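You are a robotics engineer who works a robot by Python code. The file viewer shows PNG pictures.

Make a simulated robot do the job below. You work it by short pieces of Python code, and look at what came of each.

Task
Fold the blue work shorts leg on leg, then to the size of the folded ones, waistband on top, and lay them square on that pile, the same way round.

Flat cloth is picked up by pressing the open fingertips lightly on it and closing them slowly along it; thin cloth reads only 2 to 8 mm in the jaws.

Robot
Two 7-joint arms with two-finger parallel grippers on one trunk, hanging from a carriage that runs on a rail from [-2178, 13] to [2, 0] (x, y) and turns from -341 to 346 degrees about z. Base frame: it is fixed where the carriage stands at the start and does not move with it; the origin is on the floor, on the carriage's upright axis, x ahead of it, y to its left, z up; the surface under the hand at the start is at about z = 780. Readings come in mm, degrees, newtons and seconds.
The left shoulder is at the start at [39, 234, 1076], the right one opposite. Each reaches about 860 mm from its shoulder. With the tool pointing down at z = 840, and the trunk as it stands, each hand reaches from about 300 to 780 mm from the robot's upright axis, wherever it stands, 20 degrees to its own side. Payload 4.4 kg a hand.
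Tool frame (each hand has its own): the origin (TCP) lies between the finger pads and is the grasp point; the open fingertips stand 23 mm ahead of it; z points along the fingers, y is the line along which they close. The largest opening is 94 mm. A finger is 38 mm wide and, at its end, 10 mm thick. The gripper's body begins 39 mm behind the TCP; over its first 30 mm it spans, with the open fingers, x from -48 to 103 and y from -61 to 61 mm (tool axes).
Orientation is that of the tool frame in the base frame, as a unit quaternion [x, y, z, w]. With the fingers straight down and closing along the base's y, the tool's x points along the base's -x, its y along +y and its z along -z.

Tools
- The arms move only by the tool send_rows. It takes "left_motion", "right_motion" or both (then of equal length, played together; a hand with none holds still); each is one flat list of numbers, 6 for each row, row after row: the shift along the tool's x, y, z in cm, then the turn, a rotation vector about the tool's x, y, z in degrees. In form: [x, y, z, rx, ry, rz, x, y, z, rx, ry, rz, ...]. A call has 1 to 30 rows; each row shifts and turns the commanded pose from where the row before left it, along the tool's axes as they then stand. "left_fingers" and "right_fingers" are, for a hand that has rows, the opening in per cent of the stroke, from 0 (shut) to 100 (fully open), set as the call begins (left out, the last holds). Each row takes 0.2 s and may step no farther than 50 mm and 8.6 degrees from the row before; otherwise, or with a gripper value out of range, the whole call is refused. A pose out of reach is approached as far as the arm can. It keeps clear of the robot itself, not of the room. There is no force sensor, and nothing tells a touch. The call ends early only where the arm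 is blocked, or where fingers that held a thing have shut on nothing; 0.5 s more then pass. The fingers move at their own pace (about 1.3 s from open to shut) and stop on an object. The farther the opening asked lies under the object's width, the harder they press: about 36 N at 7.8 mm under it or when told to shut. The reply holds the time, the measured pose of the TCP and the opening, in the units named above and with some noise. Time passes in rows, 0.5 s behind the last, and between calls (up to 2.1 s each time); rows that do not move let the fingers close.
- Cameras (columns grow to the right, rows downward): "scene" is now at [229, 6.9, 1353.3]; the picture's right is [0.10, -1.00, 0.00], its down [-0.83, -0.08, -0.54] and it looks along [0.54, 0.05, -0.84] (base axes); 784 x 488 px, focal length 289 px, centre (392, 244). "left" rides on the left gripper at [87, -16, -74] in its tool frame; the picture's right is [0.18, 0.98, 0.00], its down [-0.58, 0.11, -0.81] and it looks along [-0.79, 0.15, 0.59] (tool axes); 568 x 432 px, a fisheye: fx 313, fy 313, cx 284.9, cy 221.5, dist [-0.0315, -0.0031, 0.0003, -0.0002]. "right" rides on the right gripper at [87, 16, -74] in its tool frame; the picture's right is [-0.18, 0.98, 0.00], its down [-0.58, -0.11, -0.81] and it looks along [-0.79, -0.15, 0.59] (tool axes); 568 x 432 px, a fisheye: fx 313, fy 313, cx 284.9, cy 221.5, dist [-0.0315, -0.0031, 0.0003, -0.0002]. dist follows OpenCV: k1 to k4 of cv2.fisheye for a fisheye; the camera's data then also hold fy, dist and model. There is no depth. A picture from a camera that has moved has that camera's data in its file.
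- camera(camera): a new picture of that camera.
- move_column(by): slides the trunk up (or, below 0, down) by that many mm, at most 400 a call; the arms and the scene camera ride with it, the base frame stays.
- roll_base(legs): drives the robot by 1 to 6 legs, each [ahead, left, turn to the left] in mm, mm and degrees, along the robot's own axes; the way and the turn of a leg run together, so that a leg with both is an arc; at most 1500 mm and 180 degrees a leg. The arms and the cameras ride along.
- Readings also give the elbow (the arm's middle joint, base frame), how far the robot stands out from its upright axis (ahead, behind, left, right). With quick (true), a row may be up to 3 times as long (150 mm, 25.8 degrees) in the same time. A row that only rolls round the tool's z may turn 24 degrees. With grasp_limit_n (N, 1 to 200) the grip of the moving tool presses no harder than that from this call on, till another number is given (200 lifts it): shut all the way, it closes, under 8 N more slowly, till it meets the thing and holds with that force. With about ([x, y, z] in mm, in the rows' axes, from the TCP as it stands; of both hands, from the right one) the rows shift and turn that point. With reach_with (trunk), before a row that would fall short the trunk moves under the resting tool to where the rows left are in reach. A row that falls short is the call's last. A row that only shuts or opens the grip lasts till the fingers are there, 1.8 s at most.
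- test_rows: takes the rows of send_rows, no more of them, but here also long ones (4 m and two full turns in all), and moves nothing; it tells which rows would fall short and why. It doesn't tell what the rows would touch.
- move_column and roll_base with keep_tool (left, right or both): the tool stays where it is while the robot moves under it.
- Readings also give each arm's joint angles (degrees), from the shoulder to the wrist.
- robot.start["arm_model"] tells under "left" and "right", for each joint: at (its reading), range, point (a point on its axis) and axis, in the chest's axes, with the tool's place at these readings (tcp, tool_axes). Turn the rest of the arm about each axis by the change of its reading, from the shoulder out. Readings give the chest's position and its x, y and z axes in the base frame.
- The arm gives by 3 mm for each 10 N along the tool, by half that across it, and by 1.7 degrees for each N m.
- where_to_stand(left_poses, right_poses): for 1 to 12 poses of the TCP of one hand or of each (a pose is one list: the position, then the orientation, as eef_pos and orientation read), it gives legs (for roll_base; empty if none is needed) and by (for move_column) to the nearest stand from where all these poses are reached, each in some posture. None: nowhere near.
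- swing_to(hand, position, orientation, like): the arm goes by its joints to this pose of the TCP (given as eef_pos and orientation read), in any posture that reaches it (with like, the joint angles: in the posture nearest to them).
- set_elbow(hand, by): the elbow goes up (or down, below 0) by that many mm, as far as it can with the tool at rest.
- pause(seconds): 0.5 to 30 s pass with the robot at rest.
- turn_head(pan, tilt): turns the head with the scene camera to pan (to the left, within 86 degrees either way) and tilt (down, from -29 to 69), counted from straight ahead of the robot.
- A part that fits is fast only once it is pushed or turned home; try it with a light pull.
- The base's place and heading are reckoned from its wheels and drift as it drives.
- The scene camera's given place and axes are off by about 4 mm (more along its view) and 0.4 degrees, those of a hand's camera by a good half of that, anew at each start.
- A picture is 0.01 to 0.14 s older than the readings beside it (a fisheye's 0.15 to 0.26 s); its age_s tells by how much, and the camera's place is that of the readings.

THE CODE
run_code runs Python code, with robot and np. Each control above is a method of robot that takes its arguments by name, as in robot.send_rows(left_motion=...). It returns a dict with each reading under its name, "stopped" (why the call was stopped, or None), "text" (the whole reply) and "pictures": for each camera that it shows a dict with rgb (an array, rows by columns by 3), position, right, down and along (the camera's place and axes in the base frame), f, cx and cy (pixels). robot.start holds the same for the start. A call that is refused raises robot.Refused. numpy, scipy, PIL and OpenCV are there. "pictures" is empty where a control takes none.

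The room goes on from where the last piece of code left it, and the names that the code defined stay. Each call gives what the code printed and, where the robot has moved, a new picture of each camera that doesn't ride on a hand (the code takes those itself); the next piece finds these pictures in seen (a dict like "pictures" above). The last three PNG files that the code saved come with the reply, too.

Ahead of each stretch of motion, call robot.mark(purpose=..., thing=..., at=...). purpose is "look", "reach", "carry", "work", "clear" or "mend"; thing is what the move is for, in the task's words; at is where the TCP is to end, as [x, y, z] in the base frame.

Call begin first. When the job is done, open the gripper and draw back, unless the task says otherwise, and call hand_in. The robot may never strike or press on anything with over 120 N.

Request:
begin()

```text
The code runs in /workdir/runs/start0.
clock: 0.0
left_eef_pos: [545.7, 297.6, 1000.1]
left_orientation: [0.001, 1.0, 0.0, 0.001]
left_grip_width: 94.0
left_joint angles: [131.8, -23.4, 139.8, 95.6, 50.3, 62.8, 135.0]
left_elbow: [317.0, 104.0, 1293.0]
right_eef_pos: [600.8, -158.8, 1058.9]
right_orientation: [0.0, 1.0, -0.001, 0.0]
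right_grip_width: 94.0
right_joint angles: [105.5, 28.4, -91.8, 77.6, -77.9, 98.4, -130.0]
right_elbow: [371.0, -385.0, 1167.0]
trunk travel left (down, up): [-373.0, 397.0]
robot x, y, heading: [-1.2, 2.7, 0.0]
stands out: [660.0, 90.0, 360.0, 460.0]
chest position: [-1.3, -0.0, 1076.2]
chest axes: [[1.0, 0.0, 0.0], [0.0, 1.0, 0.0], [0.0, 0.0, 1.0]]
head pan, tilt: [5.6, 57.0]
at 0 s; pictures: scene
```

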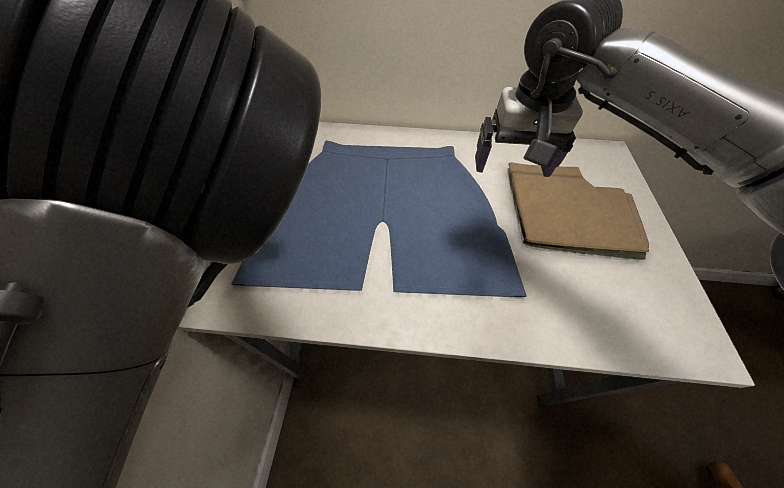

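```python
from PIL import Image
import cv2, json
print(robot.start.keys())
for k,v in robot.start.items():
    if k not in('pictures','text'): print(k,v)
P=robot.start['pictures']['scene']
print({k:v for k,v in P.items() if k!='rgb'})
im=Image.fromarray(P['rgb']); im.resize((1568,976),Image.LANCZOS).save('s0.png')
for c in ('left','right'):
    r=robot.camera(camera=c); p=r['pictures'][c]; print({k:v for k,v in p.items() if k!='rgb'})
    Image.fromarray(p['rgb']).resize((1136,864),Image.LANCZOS).save(c+'0.png')
    globals()['P'+c]=p
```

```text
dict_keys(['stopped', 'text', 'clock', 'left_eef_pos', 'left_orientation', 'left_grip_width', 'left_joint angles', 'left_elbow', 'right_eef_pos', 'right_orientation', 'right_grip_width', 'right_joint angles', 'right_elbow', 'trunk travel left (down, up)', 'robot x, y, heading', 'stands out', 'chest position', 'chest axes', 'head pan, tilt', 'pictures', 'arm_model'])
stopped None
clock 0.0
left_eef_pos [545.7, 297.6, 1000.1]
left_orientation [0.001, 1.0, 0.0, 0.001]
left_grip_width 94.0
left_joint angles [131.8, -23.4, 139.8, 95.6, 50.3, 62.8, 135.0]
left_elbow [317.0, 104.0, 1293.0]
right_eef_pos [600.8, -158.8, 1058.9]
right_orientation [0.0, 1.0, -0.001, 0.0]
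right_grip_width 94.0
right_joint angles [105.5, 28.4, -91.8, 77.6, -77.9, 98.4, -130.0]
right_elbow [371.0, -385.0, 1167.0]
trunk travel left (down, up) [-373.0, 397.0]
robot x, y, heading [-1.2, 2.7, 0.0]
stands out [660.0, 90.0, 360.0, 460.0]
chest position [-1.3, -0.0, 1076.2]
chest axes [[1.0, 0.0, 0.0], [0.0, 1.0, 0.0], [0.0, 0.0, 1.0]]
head pan, tilt [5.6, 57.0]
arm_model {'left': {'at': [131.81, -23.44, 139.82, 95.59, 50.28, 62.8, 134.97], 'range': [[-66.0, 170.0], [-23.0, 147.0], [-147.0, 147.0], [2.0, 144.0], [-164.0, 164.0], [-115.0, 115.0], [-172.0, 172.0]], 'point': [[40.0, 161.4, 0.0], [40.0, 234.4, 0.0], [116.8, 189.7, 68.7], [318.0, 103.9, 216.6], [407.1, 158.7, 186.9], [546.7, 297.7, 85.9], [546.8, 297.6, 30.9]], 'axis': [[0.0, -1.0, 0.0], [-0.6666, 0.0, 0.7454], [-0.6839, 0.3978, -0.6116], [-0.2035, 0.701, 0.6835], [-0.6307, -0.6278, 0.4561], [-0.706, 0.7082, -0.0015], [-0.0018, 0.0004, 1.0]], 'slides': [False, False, False, False, False, False, False], 'tcp': [547.0, 297.6, -76.1], 'tool_axes': [[-1.0, 0.002, -0.0018], [0.002, 1.0, -0.0003], [0.0018, -0.0004, -1.0]]}, 'right': {'at': [105.48, 28.37, -91.77, 77.65, -77.85, 98.39, -130.01], 'range': [[-66.0, 170.0], [-23.0, 147.0], [-147.0, 147.0], [2.0, 144.0], [-164.0, 164.0], [-115.0, 115.0], [-172.0, 172.0]], 'point': [[40.0, -161.4, 0.0], [40.0, -234.3, 0.0], [135.3, -287.7, 26.4], [372.1, -384.8, 91.0], [461.2, -326.3, 112.6], [602.1, -158.7, 144.7], [602.1, -158.7, 89.7]], 'axis': [[0.0, -1.0, 0.0], [0.2669, 0.0, -0.9637], [0.8479, -0.4752, 0.2348], [-0.2526, 0.0272, 0.9672], [0.6366, 0.7574, 0.145], [-0.7655, 0.6435, -0.0004], [-0.0003, -0.001, -1.0]], 'slides': [False, False, False, False, False, False, False], 'tcp': [602.1, -158.8, -17.3], 'tool_axes': [[-1.0, 0.0008, 0.0003], [0.0008, 1.0, -0.001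], [-0.0003, -0.001, -1.0]]}}
{'position': array([ 229. ,    6.9, 1353.3]), 'right': array([ 0.0975, -0.9952,  0.    ]), 'down': array([-0.8348, -0.0818, -0.5445]), 'along': array([ 0.5419,  0.0531, -0.8388]), 'f': 288.6, 'cx': 392.0, 'cy': 244.0, 'age_s': 0.023}
{'position': array([ 458.7,  281.1, 1074.2]), 'right': array([-1.820e-01,  9.833e-01, -4.000e-04]), 'down': array([0.5805, 0.1078, 0.8071]), 'along': array([ 0.7937,  0.1467, -0.5904]), 'f': 313.0, 'cx': 284.9, 'cy': 221.5, 'fy': 313.0, 'dist': array([-0.0315, -0.0031,  0.0003, -0.0002]), 'model': 'fisheye', 'age_s': 0.24}
{'position': array([ 513.8, -142.7, 1133.4]), 'right': array([ 0.185 ,  0.9828, -0.0011]), 'down': array([ 0.582 , -0.1087,  0.8059]), 'along': array([ 0.7919, -0.1497, -0.592 ]), 'f': 313.0, 'cx': 284.9, 'cy': 221.5, 'fy': 313.0, 'dist': array([-0.0315, -0.0031,  0.0003, -0.0002]), 'model': 'fisheye', 'age_s': 0.239}
at 0 s; pictures: s0.png, left0.png, right0.png
```

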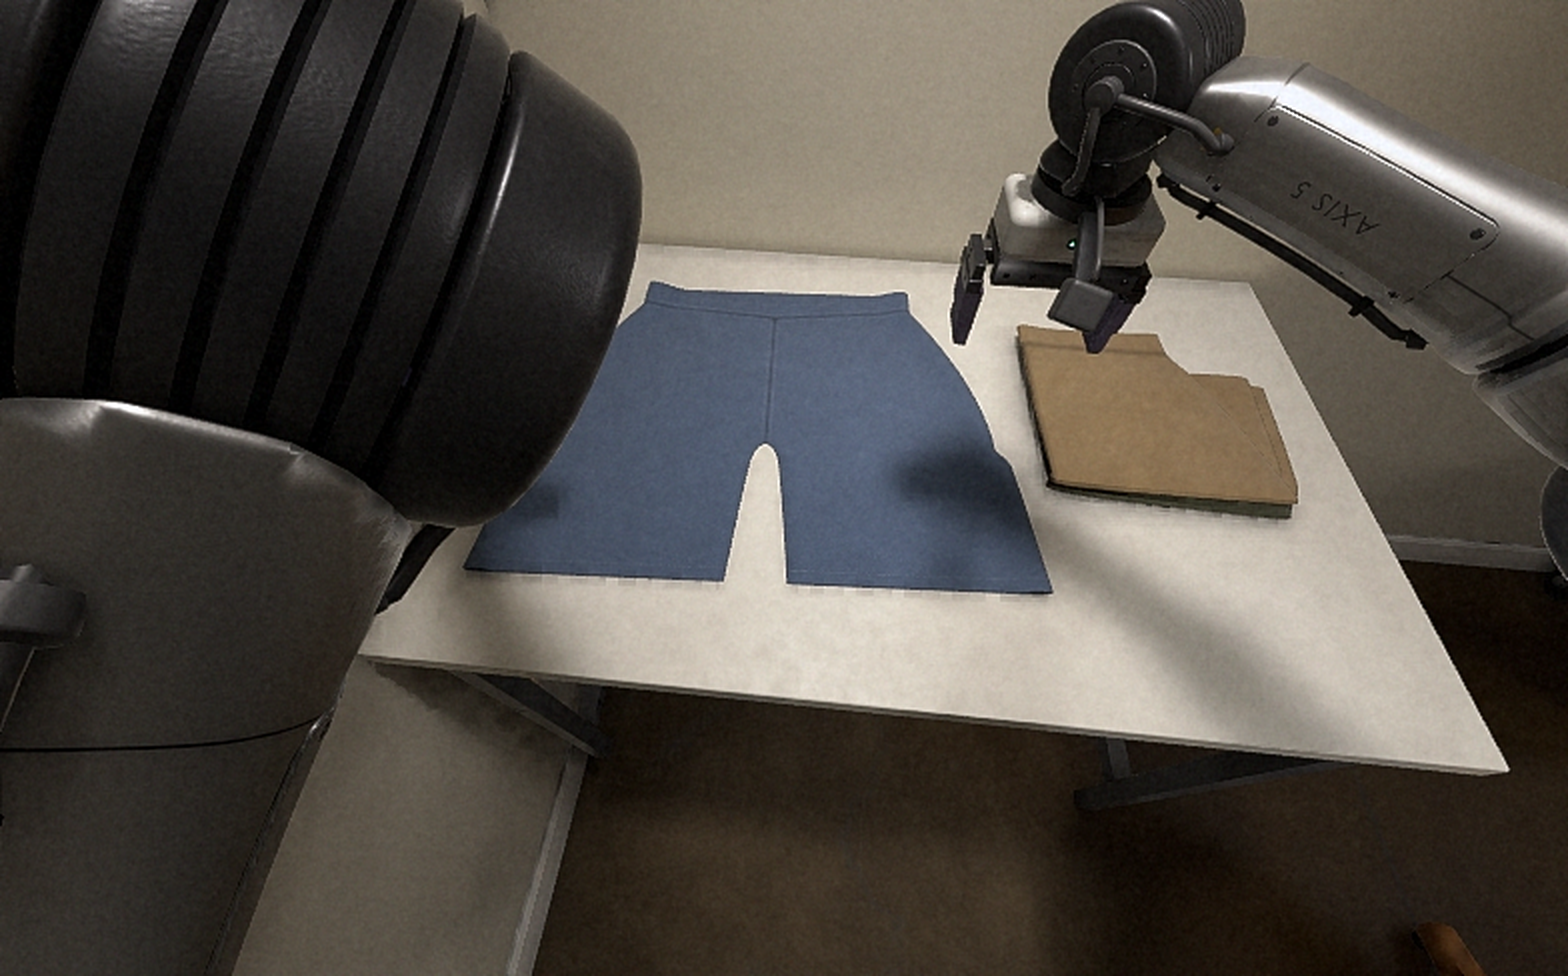

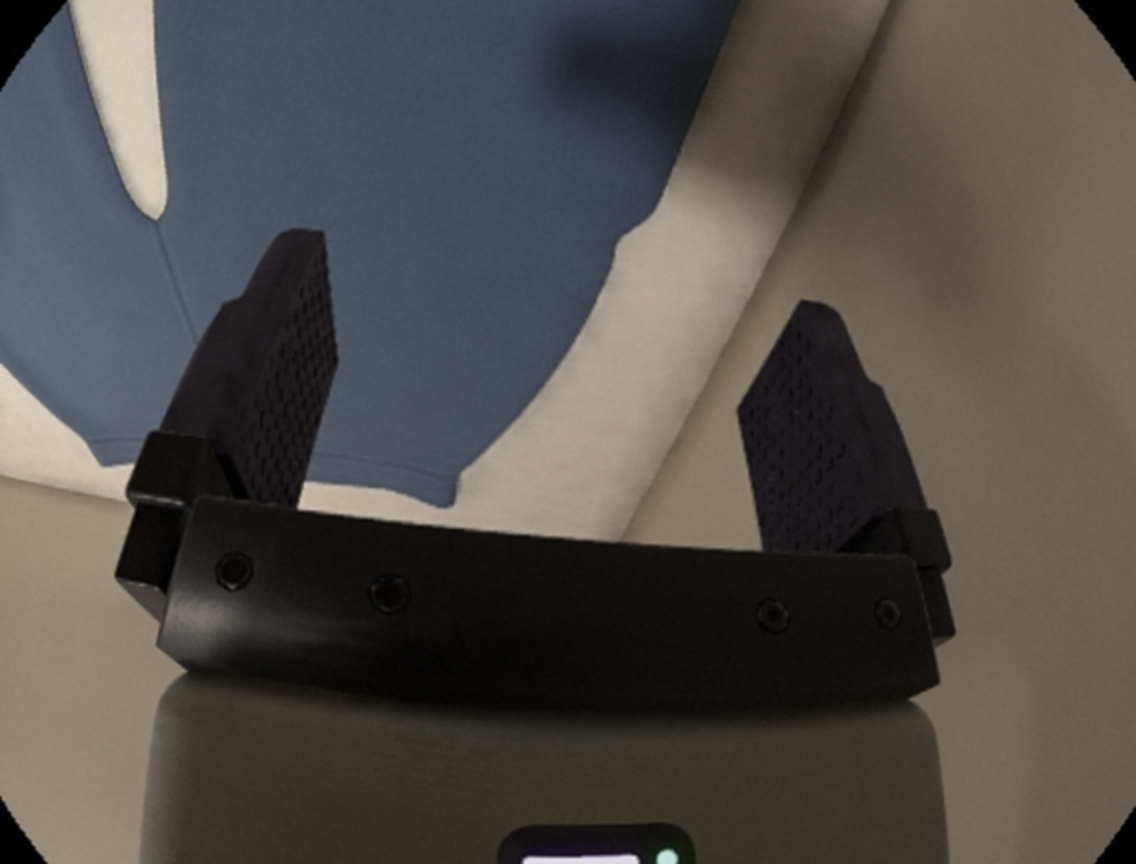

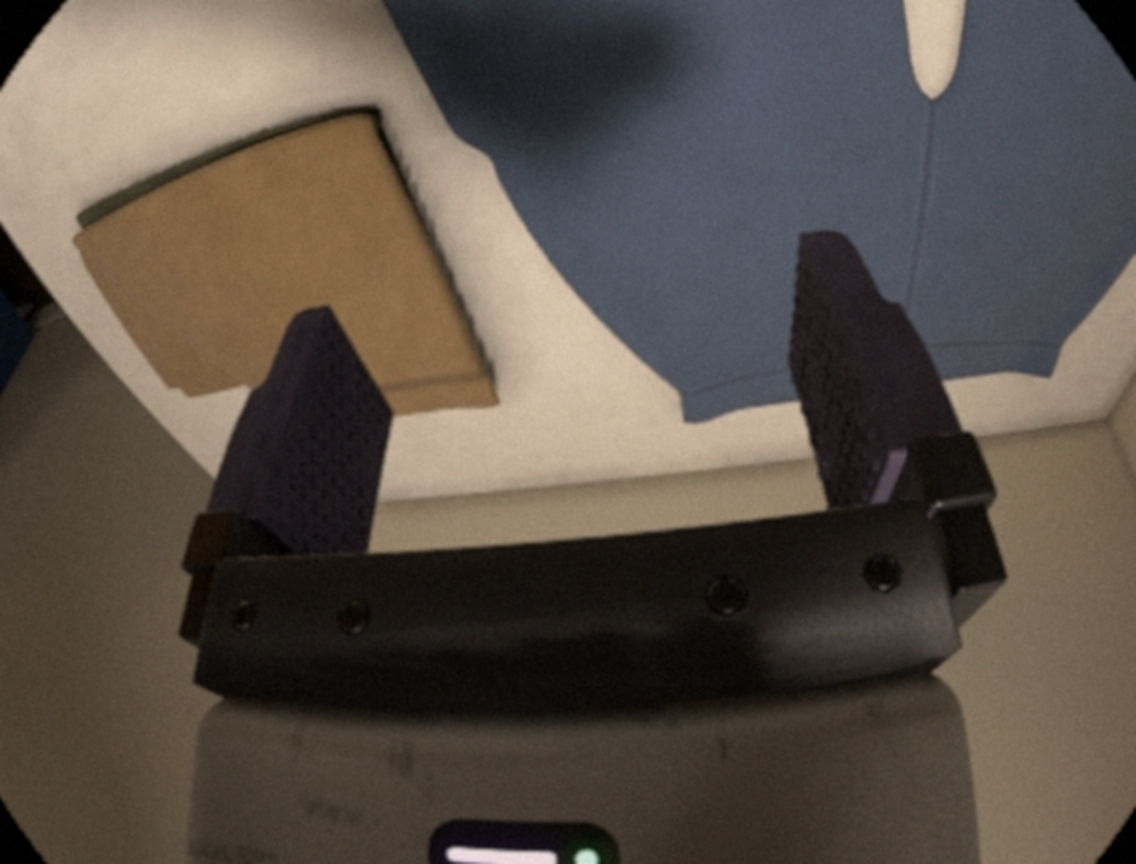

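```python
from PIL import ImageDraw
from scipy.spatial.transform import Rotation as R
def proj(P,X):
    X=np.asarray(X,float); d=X-P['position']
    x=d@P['right']; y=d@P['down']; z=d@P['along']
    if P.get('model')=='fisheye':
        r=np.hypot(x,y); th=np.arctan2(r,z); k=P['dist']
        thd=th*(1+k[0]*th**2+k[1]*th**4+k[2]*th**6+k[3]*th**8)
        s=thd/np.maximum(r,1e-9)
        return np.stack([P['cx']+P['f']*x*s,P['cy']+P['fy']*y*s],-1)
    z=np.where(z>1,z,1e-6)
    return np.stack([P['cx']+P['f']*x/z,P['cy']+P['f']*y/z],-1)
def ray(P,u,v):
    a=(u-P['cx'])/P['f']; b=(v-P['cy'])/P.get('fy',P['f'])
    if P.get('model')=='fisheye':
        thd=np.hypot(a,b); th=thd; k=P['dist']
        for i in range(20): th=thd/(1+k[0]*th**2+k[1]*th**4+k[2]*th**6+k[3]*th**8)
        s=np.sin(th)/max(thd,1e-9); d=P['right']*a*s+P['down']*b*s+P['along']*np.cos(th)
    else: d=P['right']*a+P['down']*b+P['along']
    return d/np.linalg.norm(d)
def onz(P,u,v,z):
    d=ray(P,u,v); return P['position']+d*(z-P['position'][2])/d[2]
def tri(obs):
    A=np.zeros((3,3));b=np.zeros(3)
    for P,u,v in obs:
        d=ray(P,u,v); M=np.eye(3)-np.outer(d,d); A+=M;b+=M@P['position']
    X=np.linalg.solve(A,b)
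    return X,[np.round(proj(P,X)-[u,v],1) for P,u,v in obs]
def ortho(P,z=780,xr=(300,1150),yr=(-700,550),s=1.2,fn=None,grid=100):
    xs=np.arange(xr[1],xr[0],-1/s); ys=np.arange(yr[1],yr[0],-1/s)
    Y,X=np.meshgrid(ys,xs); uv=proj(P,np.stack([X,Y,np.full_like(X,z)],-1)).astype(np.float32)
    img=cv2.remap(P['rgb'],uv[...,0],uv[...,1],cv2.INTER_CUBIC)
    im=Image.fromarray(img); d=ImageDraw.Draw(im,'RGBA')
    if grid:
      for x in range(int(np.ceil(xr[0]/grid))*grid,xr[1],grid):
        r=(xr[1]-x)*s; d.line([(0,r),(im.width,r)],fill=(255,0,0,70)); d.text((2,r),str(x),fill=(255,0,0,255))
      for y in range(int(np.ceil(yr[0]/grid))*grid,yr[1],grid):
        c=(yr[1]-y)*s; d.line([(c,0),(c,im.height)],fill=(255,0,0,70)); d.text((c+2,2),str(y),fill=(255,0,0,255))
    if fn: im.save(fn)
    return im
P0=P
ortho(P0,fn='o_s.png');ortho(Pleft,fn='o_l.png');ortho(Pright,fn='o_r.png')
print(tri([(P0,765/2,443/2),(Pleft,157/2,219/2),(Pright,932/2,98/2)]))
print(tri([(P0,650/2,282/2),(Pleft,453/2,506/2),(Pright,1051/2,376/2)]))
print(tri([(P0,906/2,293/2),(Pleft,104/2,465/2),(Pright,686/2,422/2)]))
print(tri([(P0,1019/2,326/2),(Pright,497/2,404/2)]))
print(tri([(P0,1297/2,501/2),(Pright,75/2,238/2)]))
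print(tri([(P0,1053/2,481/2),(Pright,373/2,113/2)]))
```

```text
(array([661.95245748,  65.29538888, 785.14989894]), [array([ 3.1, -0.5]), array([ 2.7, -1.3]), array([ 3.7, -0.2])])
(array([940.11132134, 269.80857344, 796.40559199]), [array([ 2.9, -0.9]), array([ 2.6, -0.9]), array([ 2. , -0.7])])
(array([ 960.98504063, -113.80314055,  789.93316832]), [array([ 3.1, -1. ]), array([ 0.8, -1.5]), array([ 4.1, -0.5])])
(array([1153.90880236, -366.96663967,  574.34086623]), [array([0.1, 0.3]), array([0.2, 0.4])])
(array([ 611.91046459, -516.57610885,  825.64480516]), [array([ 2.4, -1.6]), array([ 1.8, -3.3])])
(array([ 626.86530761, -272.49255245,  799.25894571]), [array([2.9, 0.2]), array([ 5.2, -1.1])])
at 0 s; pictures: o_s.png, o_l.png, o_r.png
```

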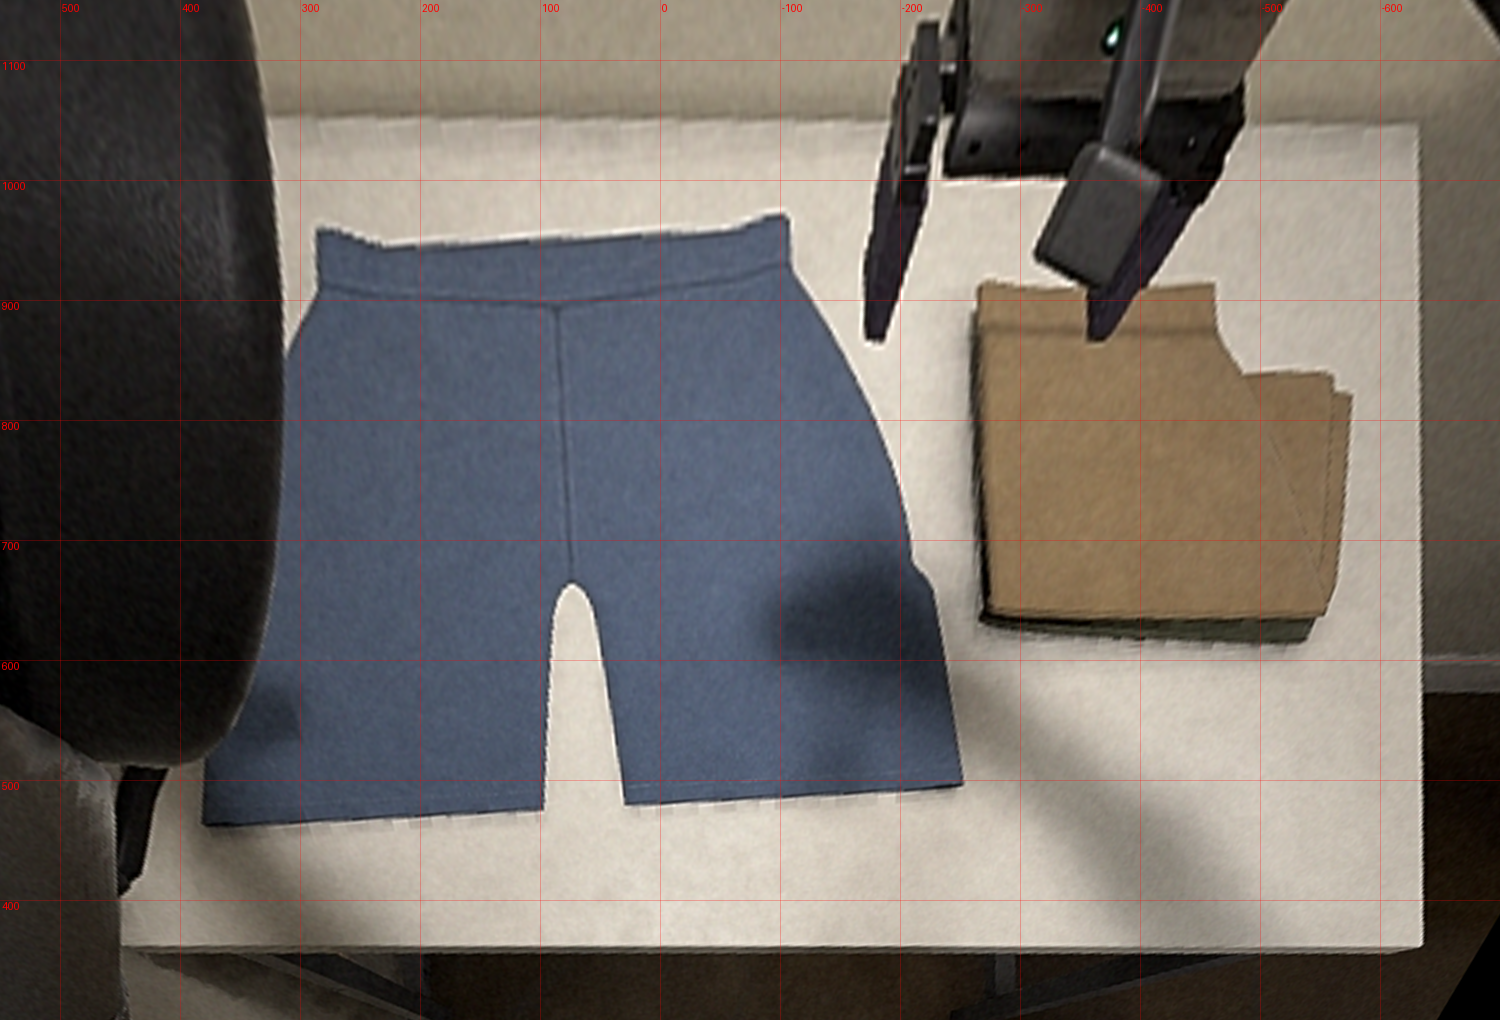

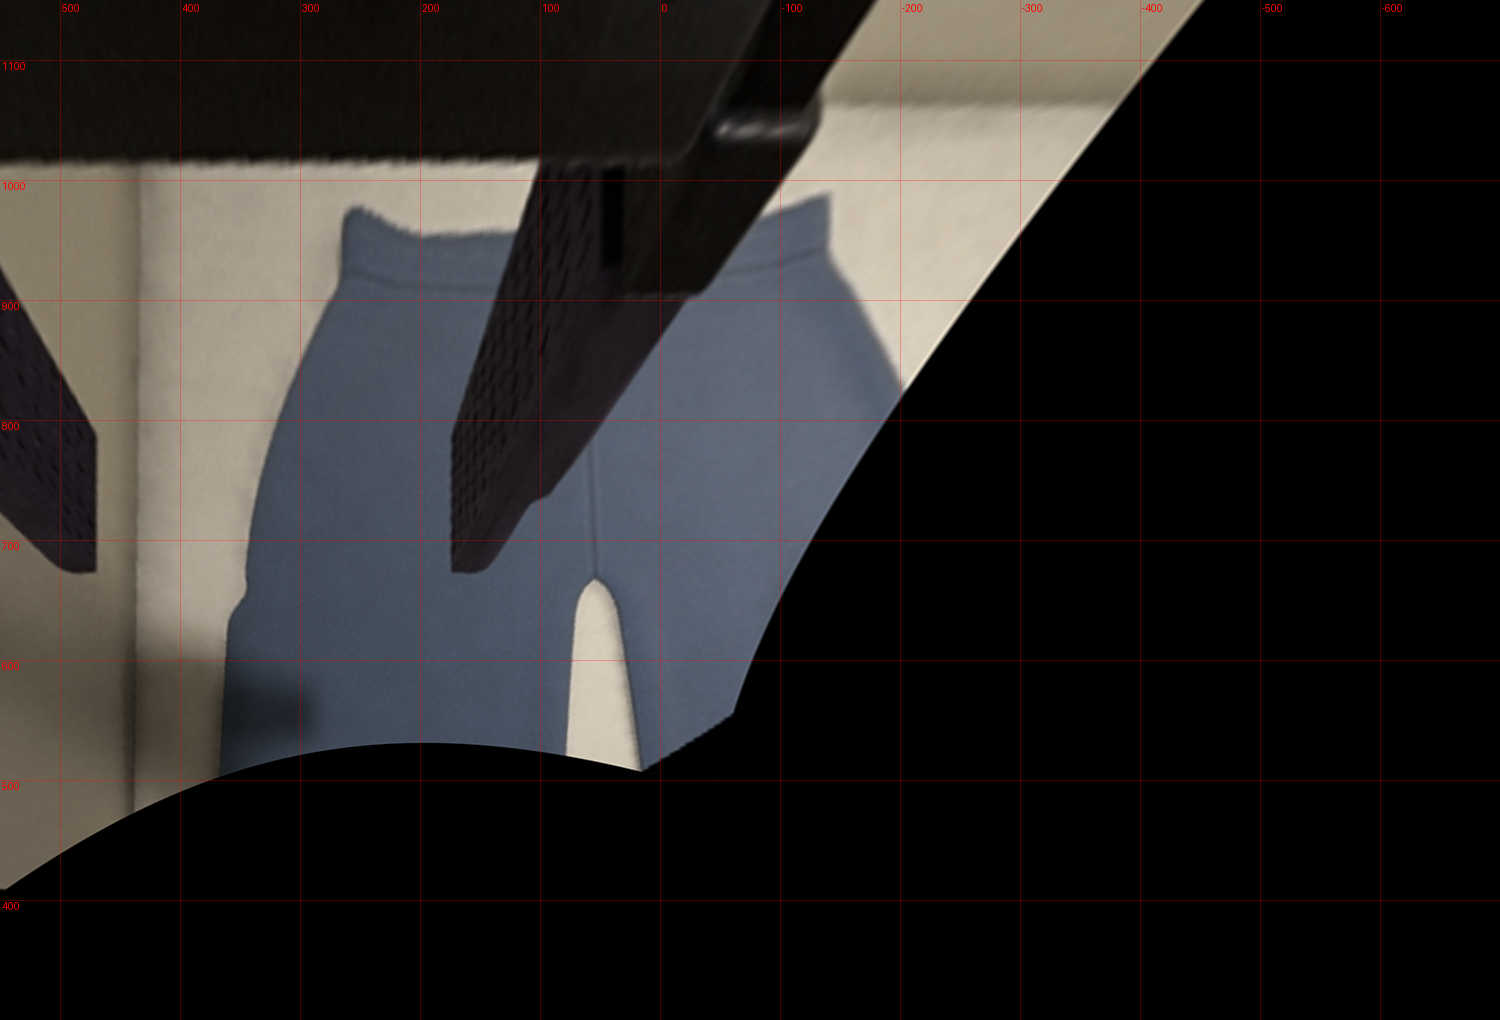

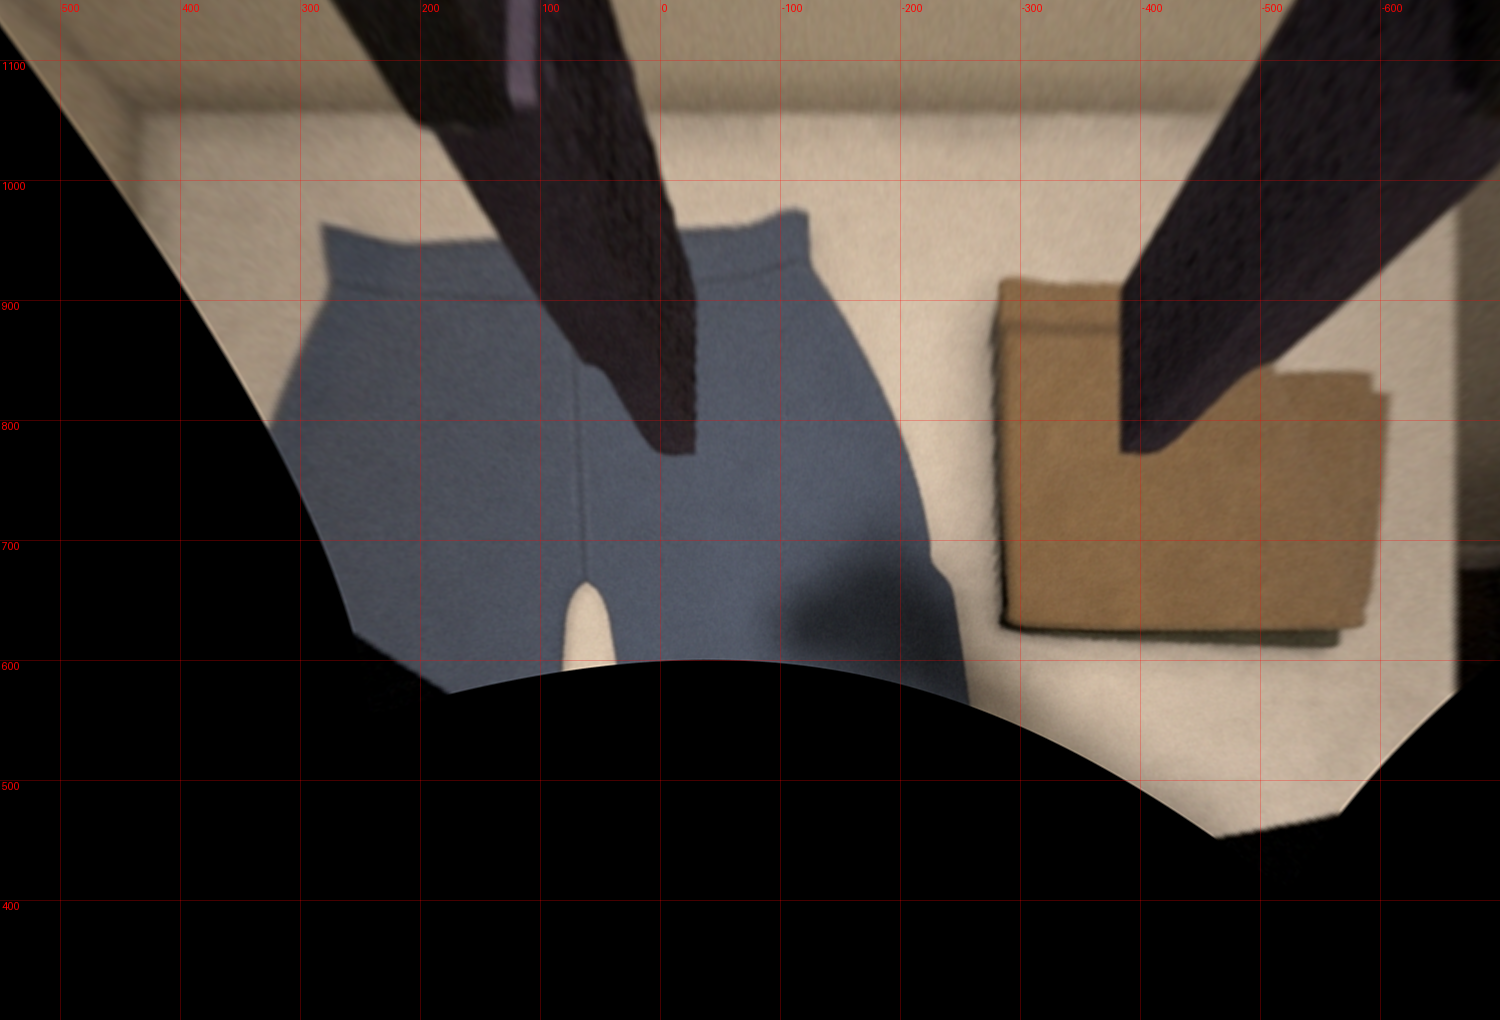

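```python
def crop(P,box,s,fn):
    im=Image.fromarray(P['rgb']).crop(box); im=im.resize((int(im.width*s),int(im.height*s)),Image.BICUBIC); im.save(fn); return im
acc=[]
for i in range(8):
    acc.append(robot.camera(camera='scene')['pictures']['scene']['rgb'].astype(float))
Pavg=dict(P0); Pavg['rgb']=np.mean(acc,0).astype(np.uint8)
crop(Pavg,(490,145,670,275),8,'c1.png')
acc=[]
for i in range(8):
    acc.append(robot.camera(camera='right')['pictures']['right']['rgb'].astype(float))
Pr=dict(Pright); Pr['rgb']=np.mean(acc,0).astype(np.uint8)
crop(Pr,(20,35,270,220),6,'c2.png')
crop(Pavg,(220,125,540,310),4.5,'c3.png')
```

```text
at 0 s; pictures: c1.png, c2.png, c3.png
```

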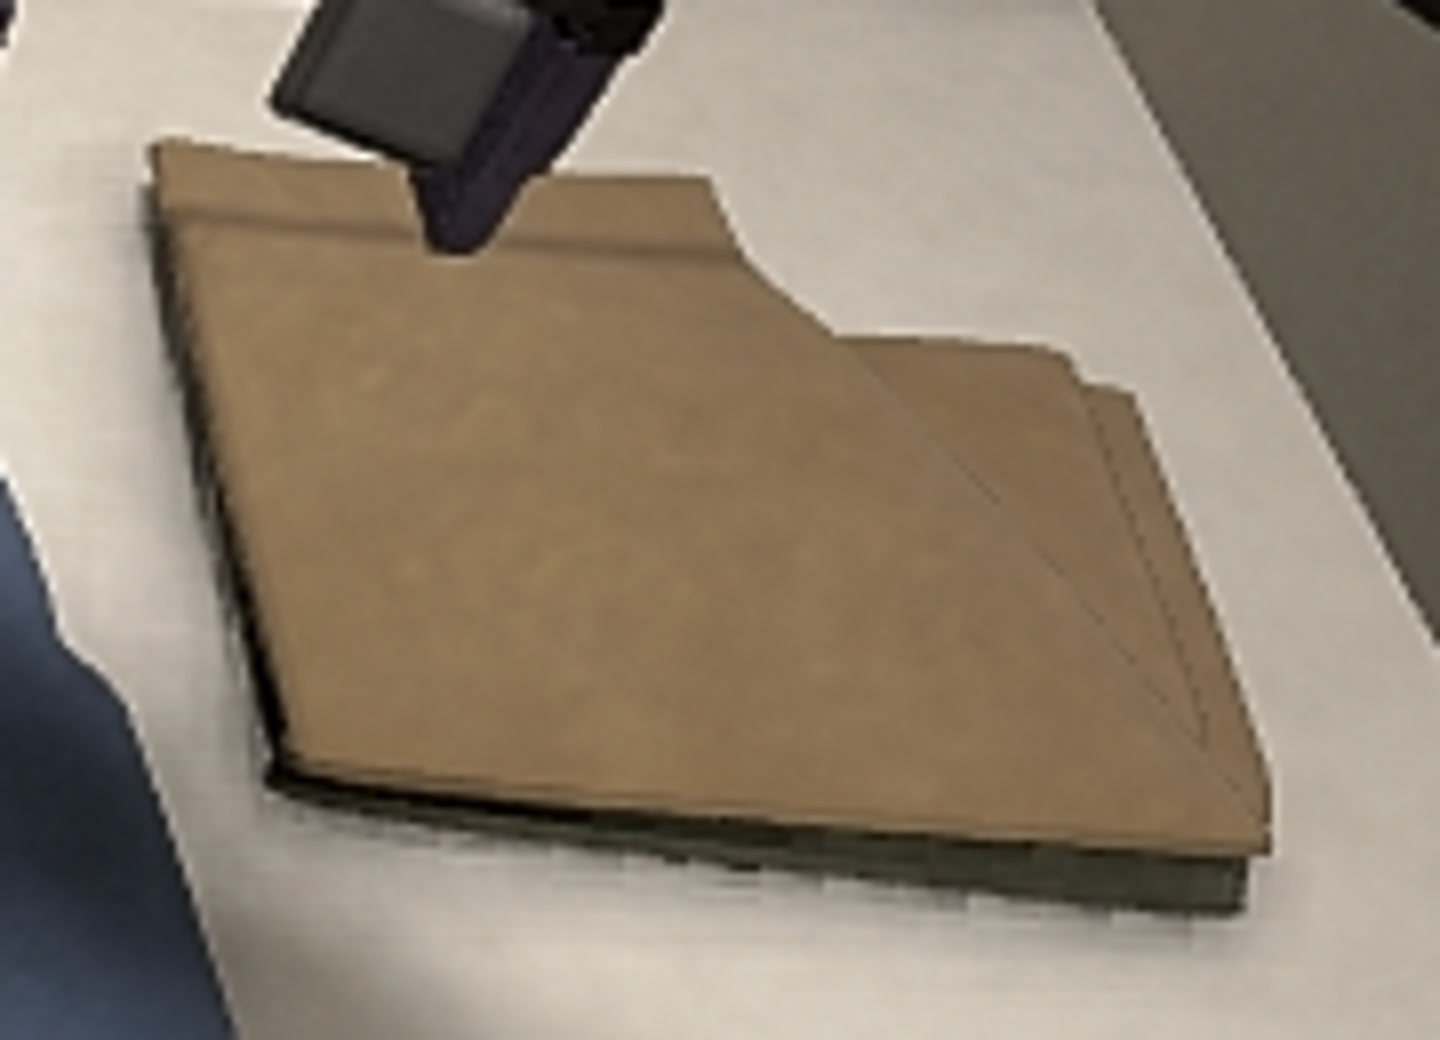

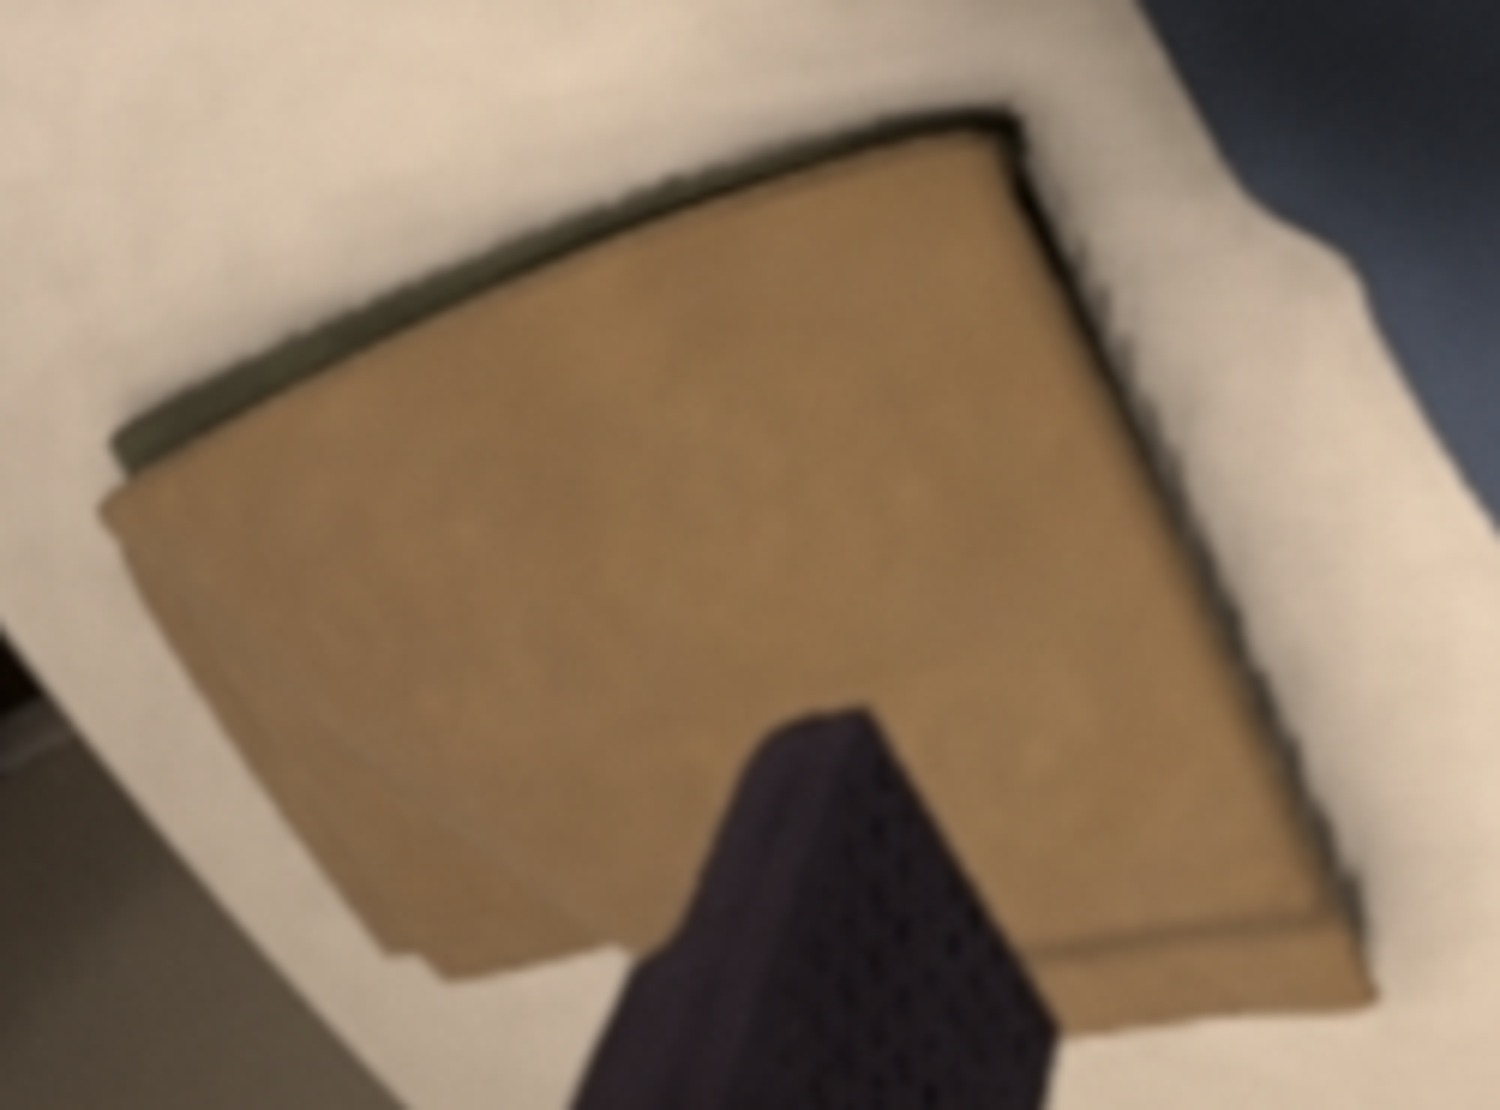

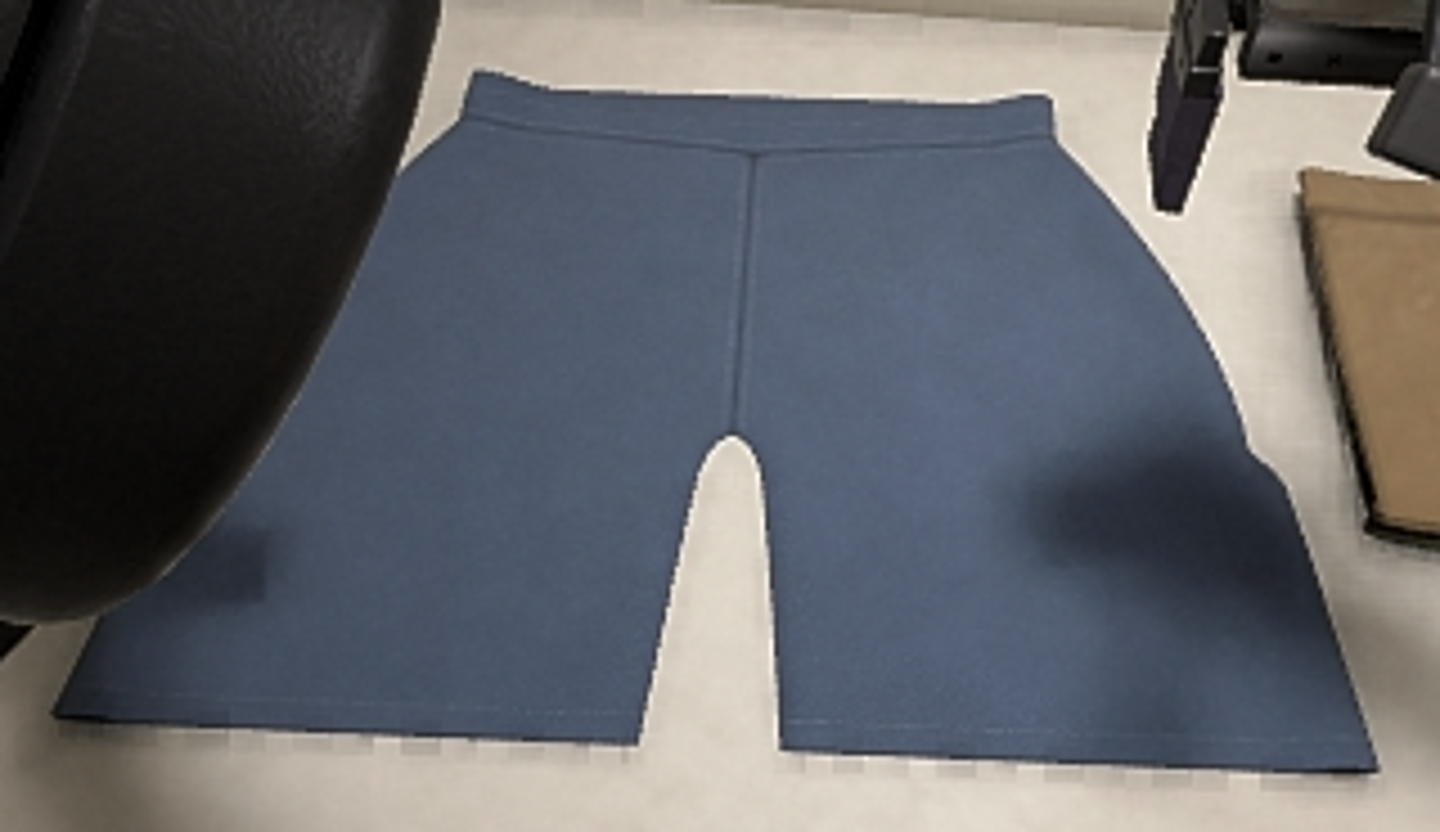

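```python
import time
from scipy.optimize import least_squares
AM=robot.start['arm_model']
def fk(h,q):
    m=AM[h]; Rm=np.eye(3); t=np.zeros(3); pts=[]
    for i in range(7):
        p=np.array(m['point'][i]); a=np.array(m['axis'][i]); a=a/np.linalg.norm(a)
        pts.append(Rm@p+t)
        th=np.radians(q[i]-m['at'][i]); K=np.array([[0,-a[2],a[1]],[a[2],0,-a[0]],[-a[1],a[0],0]])
        Ri=np.eye(3)+np.sin(th)*K+(1-np.cos(th))*K@K
        t=Rm@(p-Ri@p)+t; Rm=Rm@Ri
    return Rm@np.array(m['tcp'])+t, Rm@np.array(m['tool_axes']).T, np.array(pts)
for h in AM:
    q=np.array(AM[h]['at'])
    for e in (2,10,20,30,40,60,90):
        q[3]=e; p,Rr,pts=fk(h,q); print(h,e,np.linalg.norm(pts[5]-pts[1]).round(1),np.linalg.norm(pts[3]-pts[1]).round(1),np.linalg.norm(pts[5]-pts[3]).round(1))
crop(Pavg,(170,100,400,300),6,'c1.png')
Pl=dict(Pleft); Pl['rgb']=np.mean([robot.camera(camera='left')['pictures']['left']['rgb'].astype(float) for i in range(8)],0).astype(np.uint8)
crop(Pl,(20,0,460,290),3.4,'c2.png')
crop(Pr,(180,0,568,260),4,'c3.png')
```

```text
left 2 701.0 375.8 327.0
left 10 702.8 375.8 327.0
left 20 700.3 375.8 327.0
left 30 692.5 375.8 327.0
left 40 679.4 375.8 327.0
left 60 637.9 375.8 327.0
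left 90 540.3 375.8 327.0
right 2 700.9 375.8 327.0
right 10 702.8 375.8 327.0
right 20 700.2 375.8 327.0
right 30 692.4 375.8 327.0
right 40 679.3 375.8 327.0
right 60 637.9 375.8 327.0
right 90 540.3 375.8 327.0
at 0 s; pictures: c1.png, c2.png, c3.png
```

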